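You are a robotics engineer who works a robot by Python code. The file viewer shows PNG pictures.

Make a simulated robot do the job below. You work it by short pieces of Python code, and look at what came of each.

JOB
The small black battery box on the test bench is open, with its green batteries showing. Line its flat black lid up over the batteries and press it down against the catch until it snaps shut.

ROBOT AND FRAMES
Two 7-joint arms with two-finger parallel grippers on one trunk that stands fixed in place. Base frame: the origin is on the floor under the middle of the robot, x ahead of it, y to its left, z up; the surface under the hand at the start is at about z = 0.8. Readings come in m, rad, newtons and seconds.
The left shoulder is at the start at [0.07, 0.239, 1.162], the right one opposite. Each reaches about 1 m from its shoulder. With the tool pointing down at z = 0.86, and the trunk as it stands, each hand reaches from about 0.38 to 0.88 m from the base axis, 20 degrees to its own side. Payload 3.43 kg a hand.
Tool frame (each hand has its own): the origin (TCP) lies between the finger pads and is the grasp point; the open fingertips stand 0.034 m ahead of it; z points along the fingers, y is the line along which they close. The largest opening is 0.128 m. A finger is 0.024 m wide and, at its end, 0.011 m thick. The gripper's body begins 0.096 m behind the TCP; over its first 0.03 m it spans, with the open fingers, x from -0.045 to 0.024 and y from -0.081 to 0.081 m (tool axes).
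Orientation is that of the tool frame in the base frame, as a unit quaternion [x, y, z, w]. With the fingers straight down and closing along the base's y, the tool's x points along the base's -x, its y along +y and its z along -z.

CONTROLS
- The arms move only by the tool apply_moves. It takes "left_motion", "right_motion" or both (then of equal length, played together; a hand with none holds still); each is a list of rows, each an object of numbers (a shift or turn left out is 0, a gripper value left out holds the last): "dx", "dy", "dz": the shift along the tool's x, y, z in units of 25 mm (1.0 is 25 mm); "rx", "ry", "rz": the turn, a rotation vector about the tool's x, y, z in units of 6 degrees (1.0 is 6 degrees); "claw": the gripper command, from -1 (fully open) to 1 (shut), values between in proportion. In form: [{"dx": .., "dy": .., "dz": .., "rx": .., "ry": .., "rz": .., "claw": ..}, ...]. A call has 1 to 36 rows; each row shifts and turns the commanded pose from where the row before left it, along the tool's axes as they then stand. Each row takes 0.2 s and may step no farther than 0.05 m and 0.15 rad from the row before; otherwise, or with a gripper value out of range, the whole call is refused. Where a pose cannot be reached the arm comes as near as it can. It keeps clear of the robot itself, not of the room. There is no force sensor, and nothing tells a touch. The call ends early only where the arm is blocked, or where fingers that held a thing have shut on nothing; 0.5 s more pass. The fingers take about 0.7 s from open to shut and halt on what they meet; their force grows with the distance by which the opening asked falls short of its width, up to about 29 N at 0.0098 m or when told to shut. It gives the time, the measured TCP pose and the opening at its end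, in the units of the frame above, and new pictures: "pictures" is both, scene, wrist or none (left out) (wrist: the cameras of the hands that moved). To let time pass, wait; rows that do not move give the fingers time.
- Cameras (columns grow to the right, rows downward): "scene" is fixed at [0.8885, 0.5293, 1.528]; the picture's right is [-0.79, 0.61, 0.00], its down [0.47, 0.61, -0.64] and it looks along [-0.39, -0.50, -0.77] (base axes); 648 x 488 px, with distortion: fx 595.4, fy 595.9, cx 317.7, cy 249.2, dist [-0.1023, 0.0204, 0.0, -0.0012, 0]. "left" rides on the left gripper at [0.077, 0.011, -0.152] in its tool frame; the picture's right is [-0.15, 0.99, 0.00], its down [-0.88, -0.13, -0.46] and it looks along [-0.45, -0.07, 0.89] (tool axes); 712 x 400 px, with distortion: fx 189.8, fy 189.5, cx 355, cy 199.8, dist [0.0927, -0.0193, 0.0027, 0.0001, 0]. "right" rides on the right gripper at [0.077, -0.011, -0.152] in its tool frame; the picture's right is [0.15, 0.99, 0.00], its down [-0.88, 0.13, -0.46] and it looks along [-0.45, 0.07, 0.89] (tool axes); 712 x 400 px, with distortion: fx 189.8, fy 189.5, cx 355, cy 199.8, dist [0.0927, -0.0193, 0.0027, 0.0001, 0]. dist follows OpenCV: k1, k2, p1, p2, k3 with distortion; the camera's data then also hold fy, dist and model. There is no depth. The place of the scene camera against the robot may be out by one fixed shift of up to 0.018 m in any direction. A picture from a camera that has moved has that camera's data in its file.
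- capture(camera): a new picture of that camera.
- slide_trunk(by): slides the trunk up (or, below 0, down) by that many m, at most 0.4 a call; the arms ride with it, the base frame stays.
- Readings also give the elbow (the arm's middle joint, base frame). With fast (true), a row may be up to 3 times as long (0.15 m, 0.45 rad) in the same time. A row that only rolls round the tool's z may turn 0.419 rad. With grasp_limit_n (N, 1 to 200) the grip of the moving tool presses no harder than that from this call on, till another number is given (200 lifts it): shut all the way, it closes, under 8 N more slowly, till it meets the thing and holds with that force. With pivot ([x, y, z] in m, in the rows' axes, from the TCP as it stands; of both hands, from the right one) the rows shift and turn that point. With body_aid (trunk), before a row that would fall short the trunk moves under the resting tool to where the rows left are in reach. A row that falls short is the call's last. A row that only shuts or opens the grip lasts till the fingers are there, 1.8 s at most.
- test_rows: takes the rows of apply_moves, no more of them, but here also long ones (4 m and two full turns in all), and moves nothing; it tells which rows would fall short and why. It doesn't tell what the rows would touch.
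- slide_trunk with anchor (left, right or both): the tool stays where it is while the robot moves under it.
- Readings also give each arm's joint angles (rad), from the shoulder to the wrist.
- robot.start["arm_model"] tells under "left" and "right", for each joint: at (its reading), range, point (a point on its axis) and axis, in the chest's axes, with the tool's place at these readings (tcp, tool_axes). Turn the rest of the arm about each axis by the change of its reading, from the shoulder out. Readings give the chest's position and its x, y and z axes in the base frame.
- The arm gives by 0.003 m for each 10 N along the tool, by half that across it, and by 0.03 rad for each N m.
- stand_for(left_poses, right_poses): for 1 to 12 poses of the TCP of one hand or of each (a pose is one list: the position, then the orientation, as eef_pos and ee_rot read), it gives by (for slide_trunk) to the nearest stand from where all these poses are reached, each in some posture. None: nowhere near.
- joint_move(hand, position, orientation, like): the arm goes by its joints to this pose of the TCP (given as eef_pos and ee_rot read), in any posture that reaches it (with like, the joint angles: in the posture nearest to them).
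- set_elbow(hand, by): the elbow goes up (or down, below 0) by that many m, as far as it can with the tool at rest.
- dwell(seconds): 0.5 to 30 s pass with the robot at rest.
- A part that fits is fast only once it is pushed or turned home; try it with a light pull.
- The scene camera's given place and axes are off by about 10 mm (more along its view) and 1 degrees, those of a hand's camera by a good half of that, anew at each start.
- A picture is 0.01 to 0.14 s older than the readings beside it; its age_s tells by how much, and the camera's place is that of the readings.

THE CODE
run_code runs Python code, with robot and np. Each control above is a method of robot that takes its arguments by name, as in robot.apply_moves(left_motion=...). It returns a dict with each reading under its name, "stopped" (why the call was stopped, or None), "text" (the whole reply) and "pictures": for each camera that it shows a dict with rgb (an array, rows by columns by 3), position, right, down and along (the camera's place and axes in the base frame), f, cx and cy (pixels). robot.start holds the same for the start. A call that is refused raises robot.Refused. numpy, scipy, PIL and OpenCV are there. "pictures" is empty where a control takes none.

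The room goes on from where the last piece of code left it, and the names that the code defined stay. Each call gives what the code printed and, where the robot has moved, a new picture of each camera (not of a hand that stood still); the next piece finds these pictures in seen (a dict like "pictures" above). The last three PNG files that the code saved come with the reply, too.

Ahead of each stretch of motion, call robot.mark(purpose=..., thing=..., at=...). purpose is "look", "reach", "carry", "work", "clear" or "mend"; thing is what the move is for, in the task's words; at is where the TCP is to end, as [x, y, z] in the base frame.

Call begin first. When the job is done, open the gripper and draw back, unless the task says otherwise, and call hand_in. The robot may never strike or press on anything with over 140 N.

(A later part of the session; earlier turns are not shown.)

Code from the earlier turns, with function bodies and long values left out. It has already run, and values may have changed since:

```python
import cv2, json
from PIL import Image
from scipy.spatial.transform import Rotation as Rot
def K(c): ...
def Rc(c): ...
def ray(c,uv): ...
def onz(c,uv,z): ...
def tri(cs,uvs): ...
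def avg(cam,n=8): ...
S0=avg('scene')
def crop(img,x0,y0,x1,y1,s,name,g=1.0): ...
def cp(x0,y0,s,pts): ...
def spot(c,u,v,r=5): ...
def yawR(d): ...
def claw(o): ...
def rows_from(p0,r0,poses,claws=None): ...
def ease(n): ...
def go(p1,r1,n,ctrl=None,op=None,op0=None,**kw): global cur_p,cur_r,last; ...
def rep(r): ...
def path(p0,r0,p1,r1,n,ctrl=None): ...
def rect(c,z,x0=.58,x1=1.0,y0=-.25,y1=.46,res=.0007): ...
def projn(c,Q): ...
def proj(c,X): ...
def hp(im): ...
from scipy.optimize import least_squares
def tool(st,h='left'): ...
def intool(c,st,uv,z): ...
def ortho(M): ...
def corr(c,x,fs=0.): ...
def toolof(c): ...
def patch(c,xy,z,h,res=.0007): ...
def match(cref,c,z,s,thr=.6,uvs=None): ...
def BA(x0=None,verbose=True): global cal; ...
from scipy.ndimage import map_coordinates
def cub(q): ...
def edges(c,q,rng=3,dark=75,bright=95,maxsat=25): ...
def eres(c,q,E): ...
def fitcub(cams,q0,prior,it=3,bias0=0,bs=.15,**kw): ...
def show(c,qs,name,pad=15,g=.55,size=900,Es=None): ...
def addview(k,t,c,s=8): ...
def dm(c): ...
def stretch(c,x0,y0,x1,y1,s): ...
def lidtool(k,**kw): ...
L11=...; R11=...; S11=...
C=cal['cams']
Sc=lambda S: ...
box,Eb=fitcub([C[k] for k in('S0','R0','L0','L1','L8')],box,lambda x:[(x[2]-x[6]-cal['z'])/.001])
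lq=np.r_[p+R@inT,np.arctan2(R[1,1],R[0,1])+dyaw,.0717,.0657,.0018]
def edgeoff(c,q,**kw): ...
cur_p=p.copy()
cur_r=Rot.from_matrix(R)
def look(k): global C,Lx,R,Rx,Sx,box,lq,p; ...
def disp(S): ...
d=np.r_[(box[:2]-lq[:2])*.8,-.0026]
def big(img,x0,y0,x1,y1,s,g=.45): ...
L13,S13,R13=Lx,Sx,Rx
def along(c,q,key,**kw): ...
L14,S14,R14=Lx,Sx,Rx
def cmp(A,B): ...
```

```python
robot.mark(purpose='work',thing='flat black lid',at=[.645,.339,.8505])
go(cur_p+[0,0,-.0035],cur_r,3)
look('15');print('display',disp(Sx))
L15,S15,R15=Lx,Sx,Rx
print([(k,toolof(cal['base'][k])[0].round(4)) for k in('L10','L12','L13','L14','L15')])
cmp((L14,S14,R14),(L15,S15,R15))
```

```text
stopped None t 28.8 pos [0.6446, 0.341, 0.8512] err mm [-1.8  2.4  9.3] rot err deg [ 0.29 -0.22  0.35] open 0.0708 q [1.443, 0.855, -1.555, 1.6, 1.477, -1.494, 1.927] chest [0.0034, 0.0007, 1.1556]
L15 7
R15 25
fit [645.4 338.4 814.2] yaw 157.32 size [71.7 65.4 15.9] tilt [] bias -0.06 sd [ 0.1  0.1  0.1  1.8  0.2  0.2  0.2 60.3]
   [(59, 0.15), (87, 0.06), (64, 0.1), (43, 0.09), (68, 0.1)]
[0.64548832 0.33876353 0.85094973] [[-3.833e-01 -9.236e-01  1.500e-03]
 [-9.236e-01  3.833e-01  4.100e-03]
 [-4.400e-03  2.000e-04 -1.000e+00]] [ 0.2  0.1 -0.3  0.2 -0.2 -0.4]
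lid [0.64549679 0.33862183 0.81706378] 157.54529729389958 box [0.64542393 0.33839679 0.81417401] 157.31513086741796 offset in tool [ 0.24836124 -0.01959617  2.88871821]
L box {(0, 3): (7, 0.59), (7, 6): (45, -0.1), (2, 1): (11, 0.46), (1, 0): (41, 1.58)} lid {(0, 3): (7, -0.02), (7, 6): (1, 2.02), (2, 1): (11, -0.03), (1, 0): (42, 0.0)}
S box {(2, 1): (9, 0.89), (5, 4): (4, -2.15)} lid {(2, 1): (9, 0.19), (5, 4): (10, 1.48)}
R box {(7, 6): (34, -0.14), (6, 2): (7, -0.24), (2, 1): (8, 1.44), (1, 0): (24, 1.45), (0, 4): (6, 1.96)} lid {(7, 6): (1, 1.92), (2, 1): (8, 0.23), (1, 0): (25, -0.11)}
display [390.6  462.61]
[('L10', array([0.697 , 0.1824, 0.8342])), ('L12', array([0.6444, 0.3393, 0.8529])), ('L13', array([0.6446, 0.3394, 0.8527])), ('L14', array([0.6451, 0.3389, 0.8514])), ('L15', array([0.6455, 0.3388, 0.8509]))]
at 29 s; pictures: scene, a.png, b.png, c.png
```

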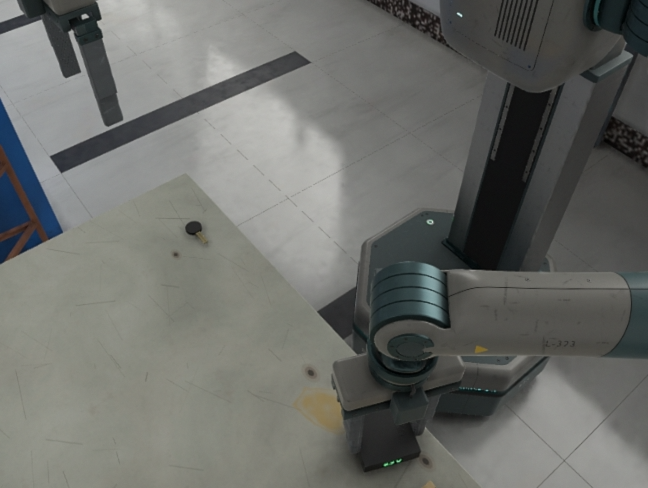

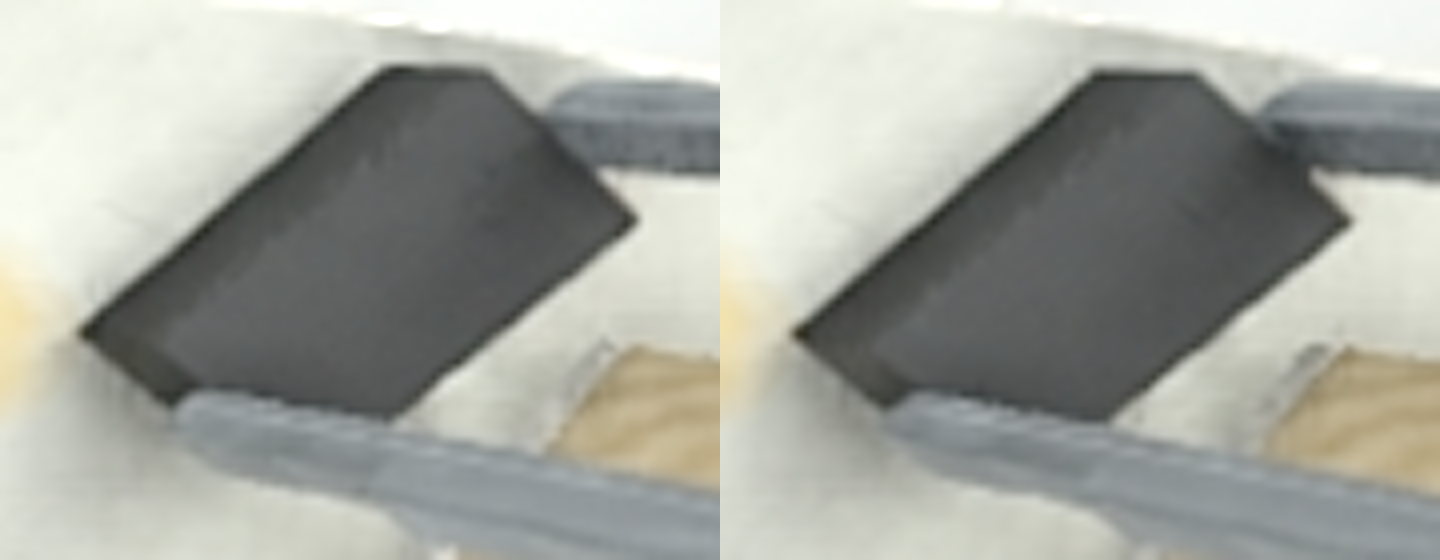

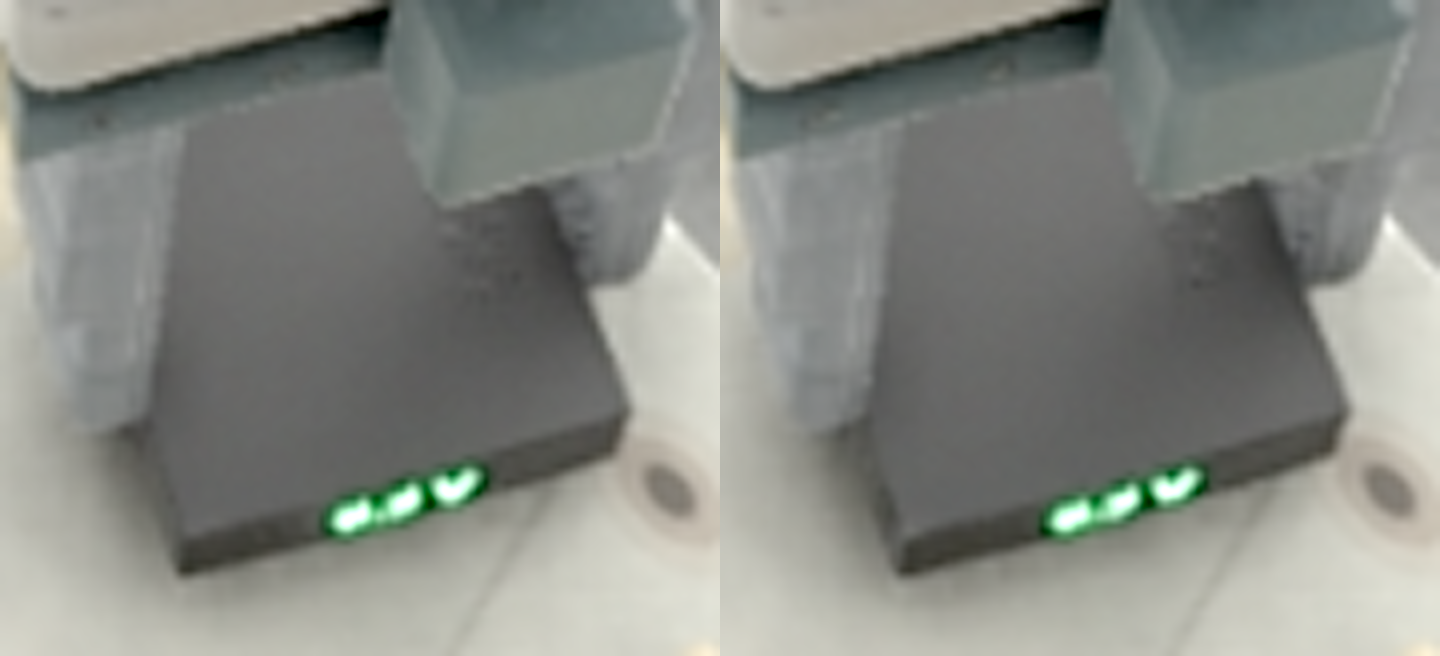

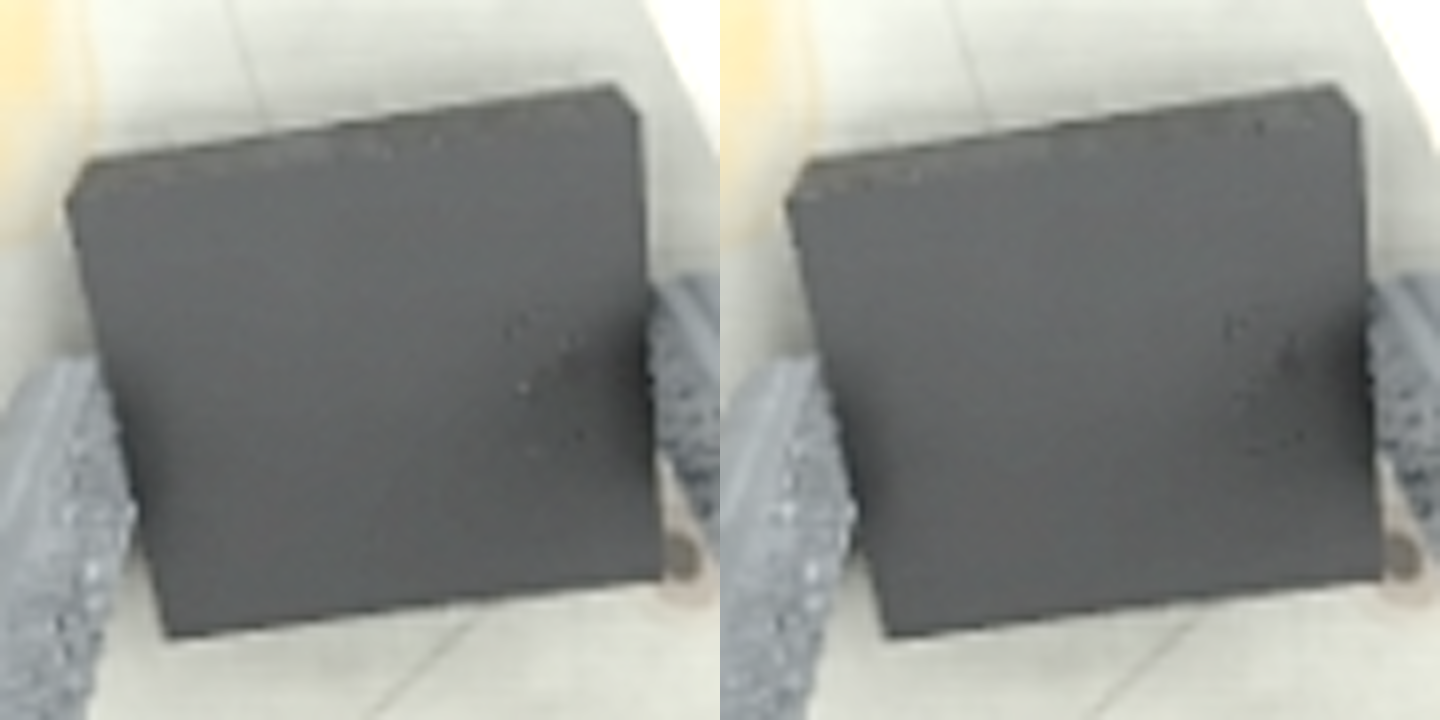

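```python
robot.mark(purpose='work',thing='flat black lid',at=[.6455,.339,.8545])
go(cur_p+[0,0,.0128],cur_r,5)
look('16');print('display',disp(Sx))
L16,S16,R16=Lx,Sx,Rx
cmp((L15,S15,R15),(L16,S16,R16))
```

```text
stopped None t 30.3 pos [0.645, 0.3389, 0.8548] err mm [-1.4  0.3  0.1] rot err deg [ 0.13 -0.19  0.35] open 0.0708 q [1.449, 0.86, -1.548, 1.609, 1.482, -1.503, 1.93] chest [0.0052, 0.001, 1.1554]
L16 8
R16 25
fit [645.6 338.5 814.1] yaw 157.28 size [71.7 65.4 15.8] tilt [] bias -0.06 sd [ 0.1  0.1  0.1  1.8  0.2  0.2  0.2 60.4]
   [(59, 0.15), (87, 0.06), (64, 0.1), (43, 0.09), (68, 0.09)]
[0.64555089 0.33817865 0.8551207 ] [[-3.830e-01 -9.238e-01  2.000e-04]
 [-9.238e-01  3.830e-01  2.000e-03]
 [-2.000e-03  6.000e-04 -1.000e+00]] [ 0.4 -1.  -0.5  1.1 -0.6  1.2]
lid [0.64551794 0.3379664  0.82123514] 157.56315703551473 box [0.6455751  0.33851574 0.81413101] 157.2844056382195 offset in tool [-0.5154146   0.15362512  7.10524333]
L box {(0, 3): (7, 1.58), (7, 6): (44, -0.2), (2, 1): (13, 0.98), (1, 0): (6, 2.5)} lid {(0, 3): (10, -0.05), (7, 6): (1, 1.96), (2, 1): (13, -0.03), (1, 0): (42, -0.02)}
S box {(2, 1): (8, 1.36)} lid {(2, 1): (7, -0.09), (5, 4): (9, 1.63)}
R box {(7, 6): (19, -1.4), (6, 2): (7, -0.15), (2, 1): (1, 2.03), (0, 4): (6, 2.08)} lid {(7, 6): (1, 2.05), (2, 1): (9, -0.19), (1, 0): (26, -0.31)}
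display [390.72 461.2 ]
at 30 s; pictures: scene, left, a.png, b.png, c.png
```

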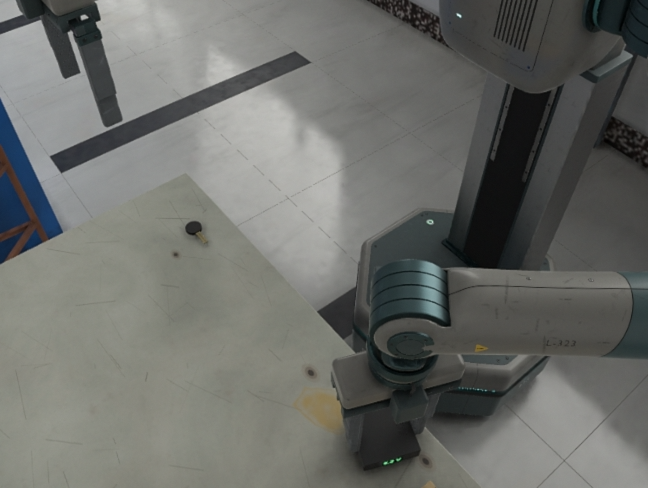

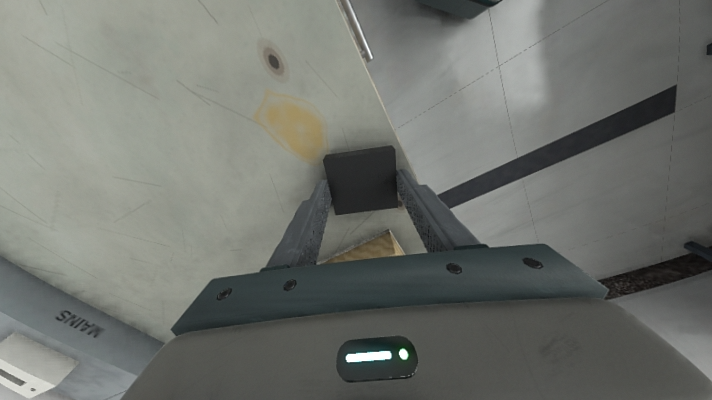

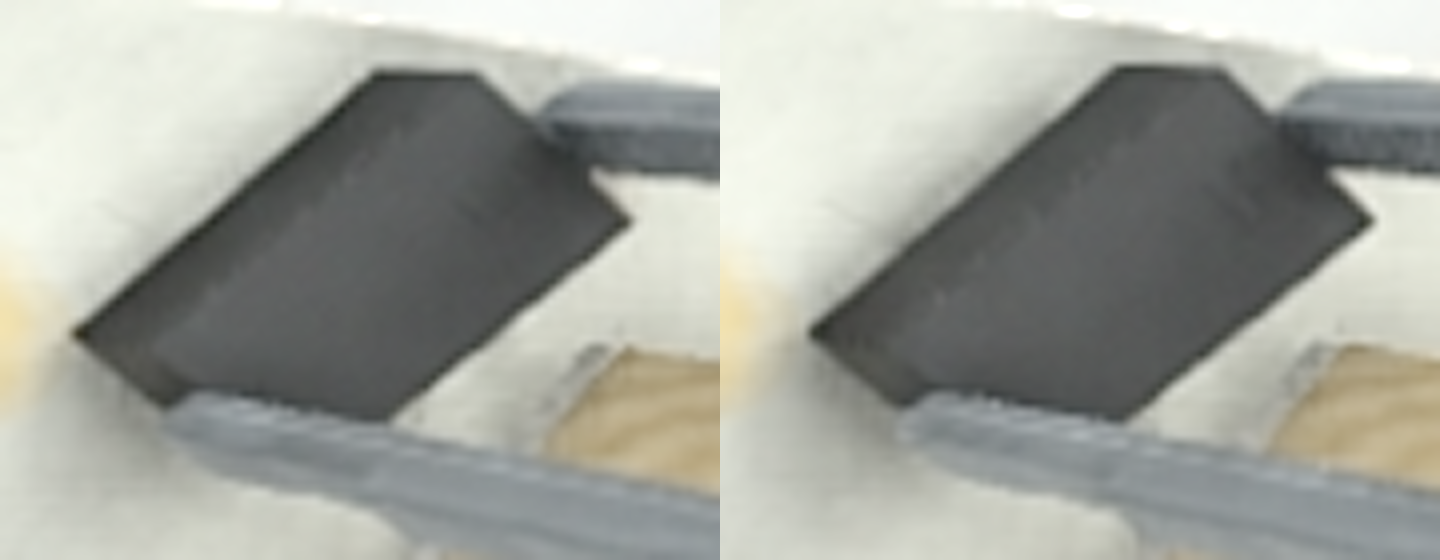

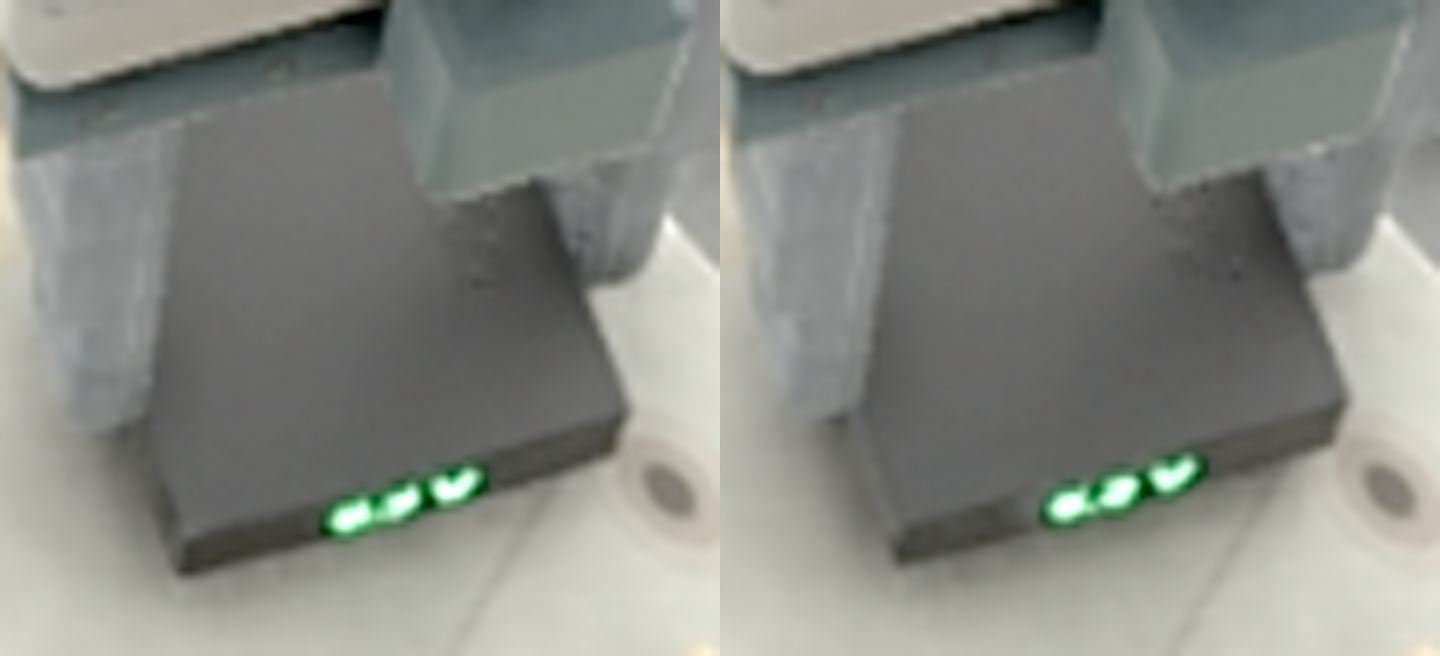

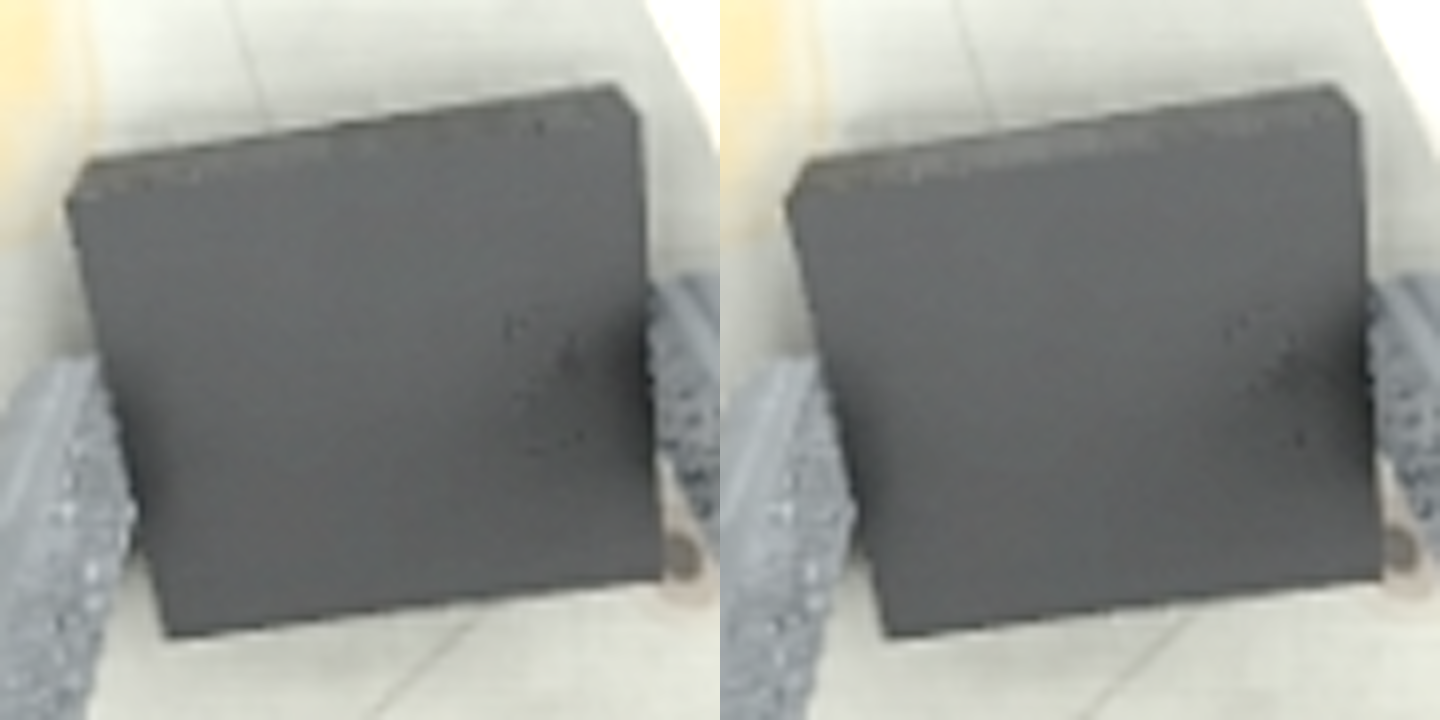

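```python
robot.mark(purpose='carry',thing='black battery box',at=[.6455,.3385,.851])
go(cur_p+[0,0,-.0048],cur_r,3)
up=cur_p+[-.02,-.01,.12]
robot.mark(purpose='clear',thing='flat black lid',at=[float(v) for v in up])
ps=[(cur_p,cur_r)]+path(cur_p,cur_r,up,cur_r,8,[cur_p+[0,0,.06]])
rows=rows_from(cur_p,cur_r,ps,[claw(.095)]+[-1]*8);rows[0]={'claw':claw(.095)}
last=robot.apply_moves(left_motion=rows);cur_p=up;rep(last)
L17=avg('left',12);S17=avg('scene',12);R17=avg('right',12)
addview('L17','l',L17);addview('R17','r',R17);BA(cal['x'],False);C=cal['cams']
pri=lambda x:[(x[2]-x[6]-cal['z'])/.0001,(x[4]-.0717)/.0002,(x[5]-.0656)/.0002]
print('open box');fitcub([C['R0'],C['S0']],box,pri)
q0=box.copy();q0[2]+=.002;q0[6]+=.002
print('closed');cb,_=fitcub([C['R17'],Sc(S17)],q0,pri);cb,_=fitcub([C['R17'],Sc(S17),C['L17']],q0,pri)
Image.fromarray(np.hstack([big(c['f32'],580,100,670,170,8) for c in(R13,R17)])).save('a.png')
Image.fromarray(np.hstack([big(c['f32'],342,395,432,482,8) for c in(S0,S17)])).save('b.png')
show(C['L17'],[cb],'c.png',g=.45)
for k in('13','14','15','17'): print(k,edgeoff(C['R'+k],cb,bright=65))
```

```text
stopped None t 31.3 pos [0.6462, 0.3388, 0.8506] err mm [-0.2  0.2  0.7] rot err deg [ 0.22 -0.13  0.19] open 0.0708 q [1.443, 0.859, -1.548, 1.606, 1.475, -1.497, 1.929] chest [0.0048, 0.0009, 1.1555]
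stopped None t 34.6 pos [0.6269, 0.3288, 0.9695] err mm [ 0.5  0.2 -0.4] rot err deg [ 0.13 -0.19  0.19] open 0.1282 q [1.609, 0.88, -1.485, 1.695, 1.602, -1.681, 1.997] chest [0.0056, 0.0014, 1.1558]
L17 15
R17 25
open box
fit [646.1 337.  816. ] yaw 157.28 size [71.4 60.9 17.8] tilt [] bias 0.22 sd [1.000e-01 2.000e-01 2.000e-01 2.600e+00 3.000e-01 6.000e-01 3.000e-01
 1.217e+02]
   [(88, 0.12), (63, 0.12)]
closed
fit [646.1 337.4 818.9] yaw 157.48 size [71.5 62.4 20.6] tilt [] bias 0.01 sd [1.000e-01 2.000e-01 3.000e-01 2.700e+00 3.000e-01 6.000e-01 3.000e-01
 1.049e+02]
   [(71, 0.13), (67, 0.09)]
fit [646.  338.4 817.6] yaw 157.52 size [71.7 65.5 19.2] tilt [] bias -0.13 sd [ 0.1  0.1  0.2  2.2  0.2  0.2  0.3 74. ]
   [(69, 0.08), (64, 0.07), (21, 0.24)]
13 {(7, 6): (34, -0.21), (6, 2): (8, 0.33), (2, 1): (10, 1.5), (1, 0): (26, 0.39), (0, 4): (7, 1.51), (4, 7): (2, -0.96)}
14 {(7, 6): (34, -0.15), (6, 2): (8, 0.24), (2, 1): (10, 0.46), (1, 0): (27, -0.21), (0, 4): (7, 1.68), (4, 7): (2, -0.73)}
15 {(7, 6): (34, -0.14), (6, 2): (8, -0.02), (2, 1): (9, 0.27), (1, 0): (26, -0.26), (0, 4): (7, 1.86), (4, 7): (1, -0.66)}
17 {(7, 6): (34, -0.16), (6, 2): (8, -0.21), (2, 1): (18, -0.19), (1, 0): (34, -0.18), (0, 4): (7, 0.05), (4, 7): (10, 0.05)}
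at 35 s; pictures: scene, left, a.png, b.png, c.png
```

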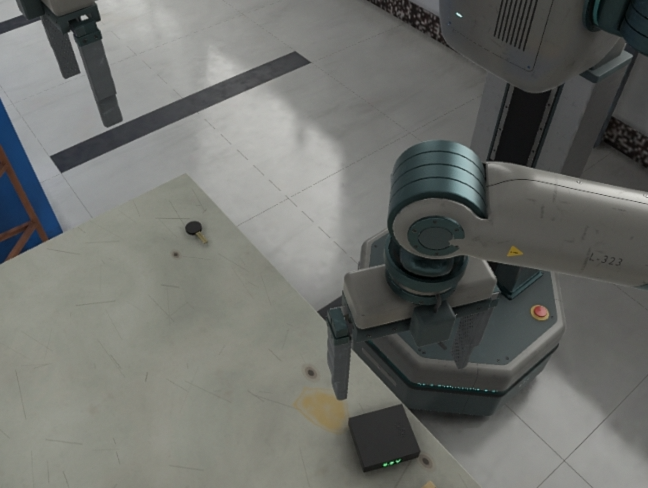

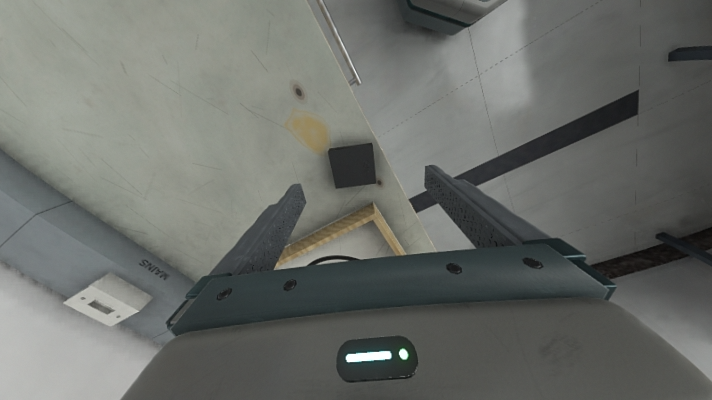

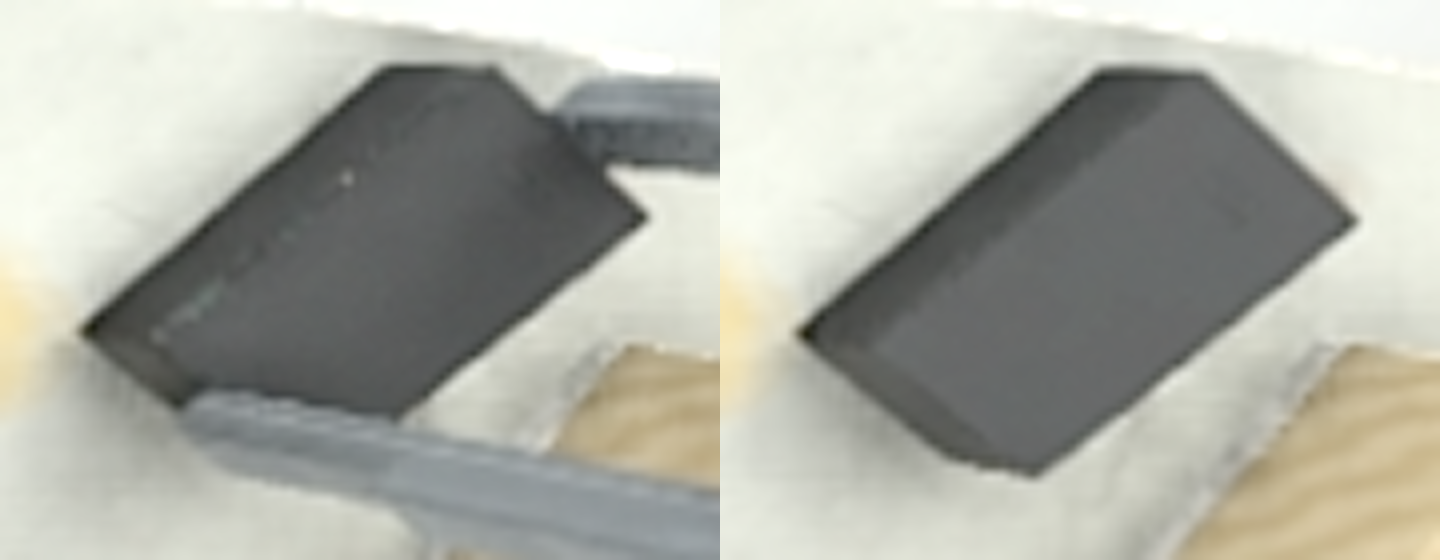

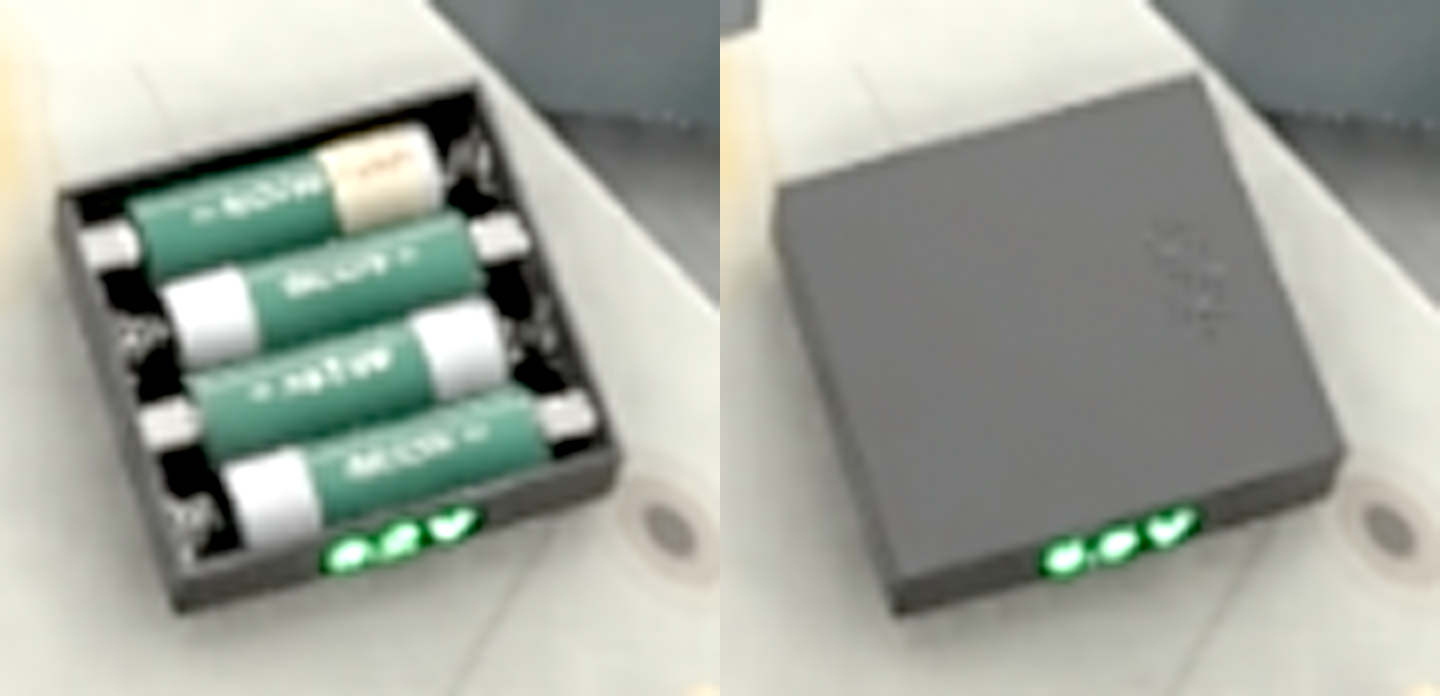

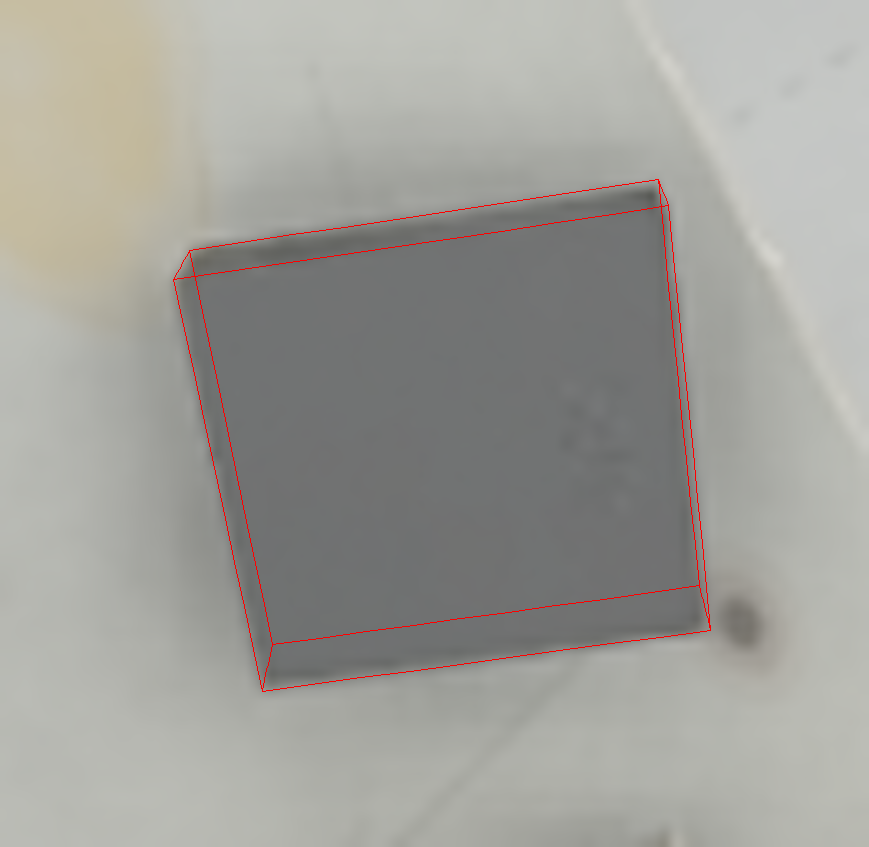

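```python
def rimH(k):
    q,E=fitcub([C[k]],box,lambda x:[(x[2]-x[6]-cal['z'])/2e-5,(x[4]-.0717)/2e-5,(x[5]-.0657)/2e-5],bias0=-.06,bs=.005,bright=70)
for k in('R0','L1','L8','L0','S0'): print(k);rimH(k)
print('closed')
for c in(C['R17'],C['L17'],Sc(S17)):
    fitcub([c],cb,lambda x:[(x[2]-x[6]-cal['z'])/2e-5,(x[4]-.0717)/2e-5,(x[5]-.0657)/2e-5],bias0=-.06,bs=.005,bright=65)
cs=[C['R17'],C['L17'],Sc(S17)];Es=[edges(c,cb,rng=1.5,bright=65) for c in cs]
def two(x):
    b=np.r_[x[0],x[1],cal['z']+.016,x[2],.0717,.0657,.016];l=np.r_[x[3],x[4],x[5],x[6],.0717,.0657,.0018]
    return np.concatenate([eres(c,q,[e for e in E if (min(e[:2])>3 if q is b else max(e[:2])<4)])+.06 for c,E in zip(cs,Es) for q in(b,l)])/.2
s=least_squares(two,[cb[0],cb[1],cb[3],cb[0],cb[1],cb[2],cb[3]],loss='soft_l1',x_scale=.001);x=s.x
print('lid-box offset mm',((x[3:5]-x[:2])*1e3).round(2),'yaw',np.degrees(x[6]-x[2]).round(2),'top',(x[5]-cal['z'])*1e3)
show(C['L9'],[box],'a.png',g=.4,pad=6,size=1200)
Rr=avg('right',30);Ss=avg('scene',30)
def st_(c,x0,y0,x1,y1,s): return cv2.resize(np.clip(c['f32'][y0:y1,x0:x1].mean(2)*4.5,0,255).astype(np.uint8),None,fx=s,fy=s,interpolation=cv2.INTER_CUBIC)
Image.fromarray(st_(Rr,580,100,670,170,11)).save('b.png');Image.fromarray(st_(Ss,342,395,432,482,10)).save('c.png')
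```

```text
R0
fit [645.6 338.7 813.8] yaw 157.17 size [71.7 65.7 15.6] tilt [] bias -0.06 sd [0.1 0.1 0.1 3.3 0.  0.  0.1 5. ]
   [(105, 0.07)]
L1
fit [645.6 338.3 814.1] yaw 157.47 size [71.7 65.7 15.9] tilt [] bias -0.06 sd [0.1 0.2 0.1 4.8 0.  0.  0.1 5. ]
   [(74, 0.06)]
L8
fit [645.4 338.5 814. ] yaw 157.27 size [71.7 65.7 15.7] tilt [] bias -0.06 sd [0.1 0.1 0.1 2.4 0.  0.  0.1 5. ]
   [(110, 0.07)]
L0
fit [645.7 338.1 814.1] yaw 157.68 size [71.7 65.7 15.9] tilt [] bias -0.06 sd [0.2 0.2 0.5 6.6 0.  0.  0.5 5. ]
   [(66, 0.08)]
S0
fit [642.3 335.8 804.8] yaw 157.43 size [71.7 65.7  6.6] tilt [] bias -0.06 sd [0.2 0.1 0.4 2.9 0.  0.  0.4 5. ]
   [(86, 0.1)]
closed
fit [646.1 338.8 817. ] yaw 157.54 size [71.7 65.7 18.8] tilt [] bias -0.06 sd [0.1 0.1 0.1 3.4 0.  0.  0.1 5. ]
   [(111, 0.08)]
fit [646.2 338.5 818. ] yaw 157.17 size [71.7 65.7 19.7] tilt [] bias -0.06 sd [0.1 0.1 0.3 3.  0.  0.  0.3 5. ]
   [(105, 0.06)]
fit [642.7 336.1 809.3] yaw 157.75 size [71.7 65.7 11.1] tilt [] bias -0.06 sd [0.2 0.1 0.4 2.7 0.  0.  0.4 5. ]
   [(85, 0.08)]
lid-box offset mm [-0.13 -0.11] yaw 0.56 top 19.186277875347102
at 35 s; pictures: a.png, b.png, c.png
```

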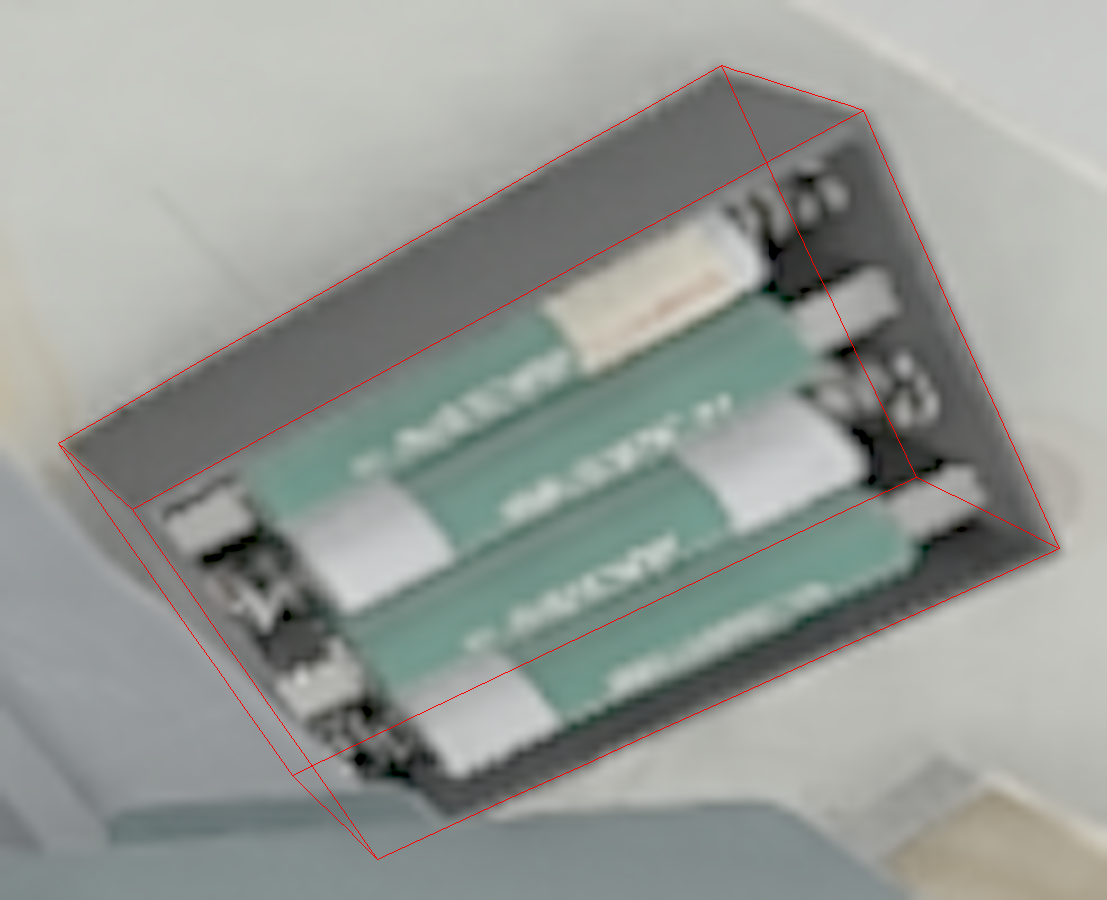

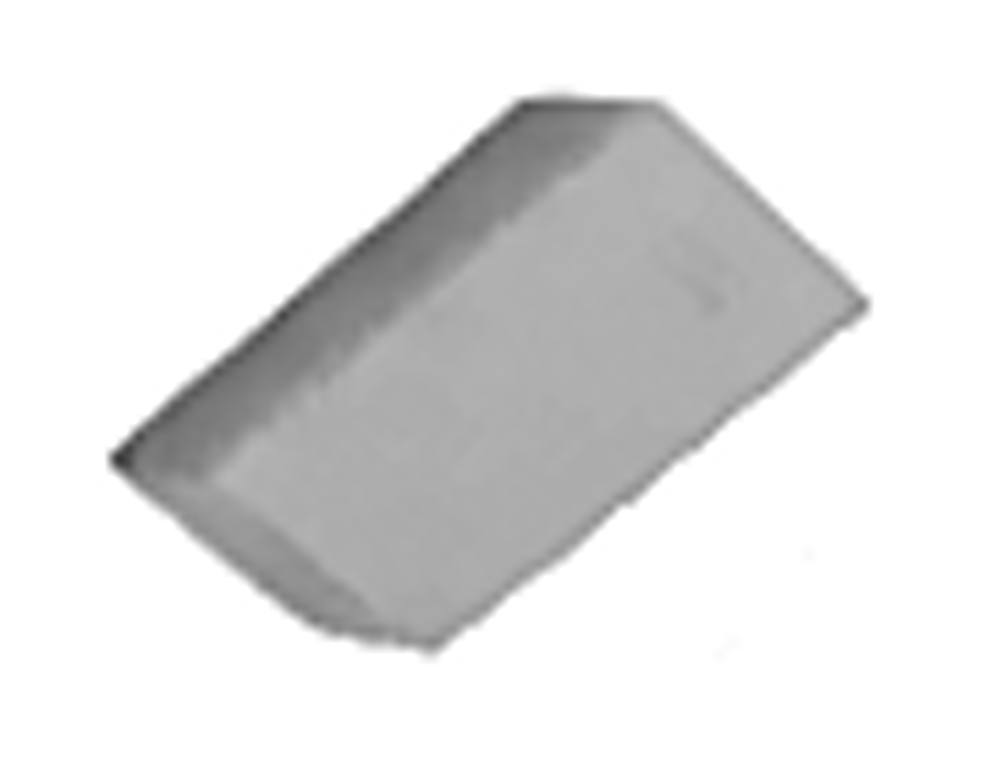

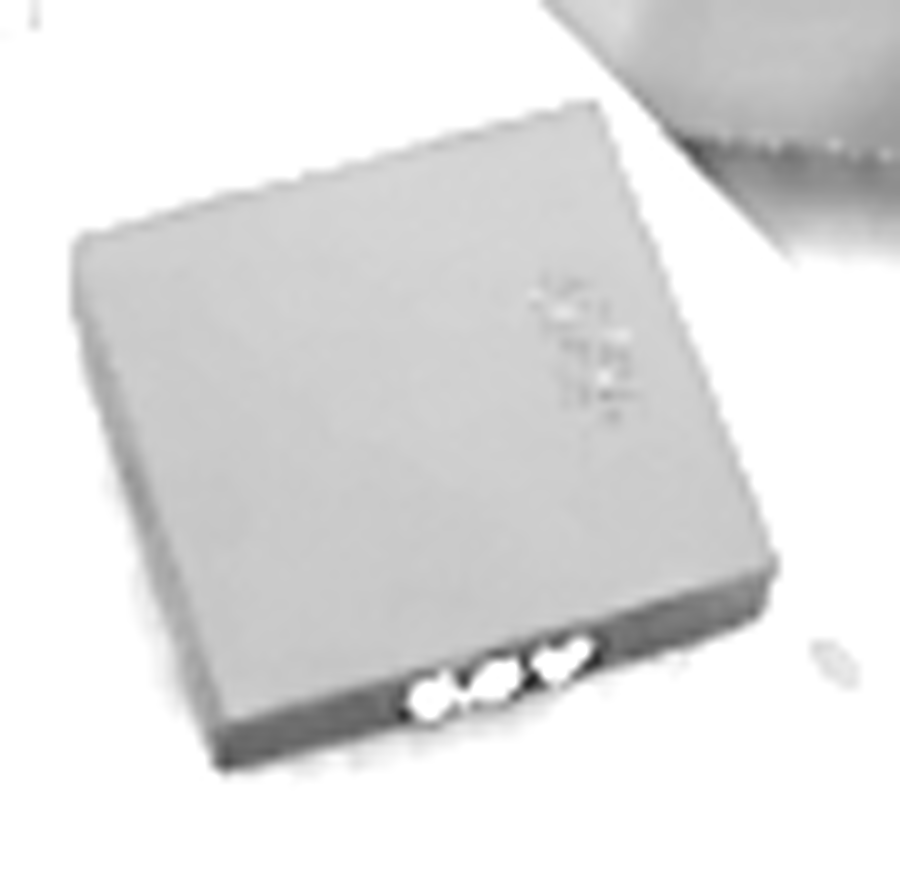

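```python
Rb=Rot.from_euler('z',box[3]).as_matrix();ob=np.r_[box[:2],cal['z']]
lines=[]
for k in('L1','L8','L9','R0','L0'):
    c=C[k];cc=Rb.T@(c['position']-ob)
    ys=np.arange(-.034,-.018,.0001);xs=np.linspace(-.006,.016,20) if k!='L1' else np.linspace(-.008,.004,20)
    prof=[]
    for y in ys:
        uv=proj(c,np.c_[xs,np.full(20,y),np.full(20,.016)]@Rb.T+ob);prof.append(map_coordinates(c['f32'][...,1],[uv[:,1],uv[:,0]],order=1).mean())
    prof=np.array(prof);j=np.argmin(prof[15:100])+15;th=(prof[j]+62)/2
    while prof[j]<th:j+=1
    a=np.array([ys[j],.016]);d=a-cc[1:];d/=np.linalg.norm(d);n=np.array([d[1],-d[0]]);n*=-np.sign(n[0])
    lines.append((n,n@a));print(k,'edge y',round(ys[j]*1e3,1),'normal',n.round(2))
for r in(.007,.00725):
    A=np.array([l[0] for l in lines]);b=np.array([l[1]-r for l in lines]);x=np.linalg.lstsq(A,b,rcond=None)[0];print(r,'axis',x*1e3,'top',(x[1]+r)*1e3,((A@x-b)*1e3).round(2))
for k in('12','13','14','15','16','17'):
    e=edgeoff(C['R'+k],cb+np.array([0,0,.004*(k=='16'),0,0,0,0]),bright=65);print(k,'height change mm',round((e[(7,6)][1]+e[(1,0)][1])/.44,2))
```

```text
L1 edge y -25.1 normal [-0.65  0.76]
L8 edge y -26.4 normal [-0.79  0.61]
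L9 edge y -25.8 normal [-0.63  0.78]
R0 edge y -25.8 normal [-0.64  0.77]
L0 edge y -27.6 normal [-0.99  0.13]
0.007 axis [-21.37570415  10.49120823] top 17.49120822502839 [ 0.39 -0.34 -0.07 -0.06  0.1 ]
0.00725 axis [-21.14472388  10.36170354] top 17.611703539184806 [ 0.39 -0.36 -0.06 -0.06  0.1 ]
12 height change mm 0.27
13 height change mm 0.41
14 height change mm -0.82
15 height change mm -0.91
16 height change mm -0.95
17 height change mm -0.77
at 35 s; pictures: none, as the robot has not moved
```

Request:
hand_in()

```text
Handed in.
```

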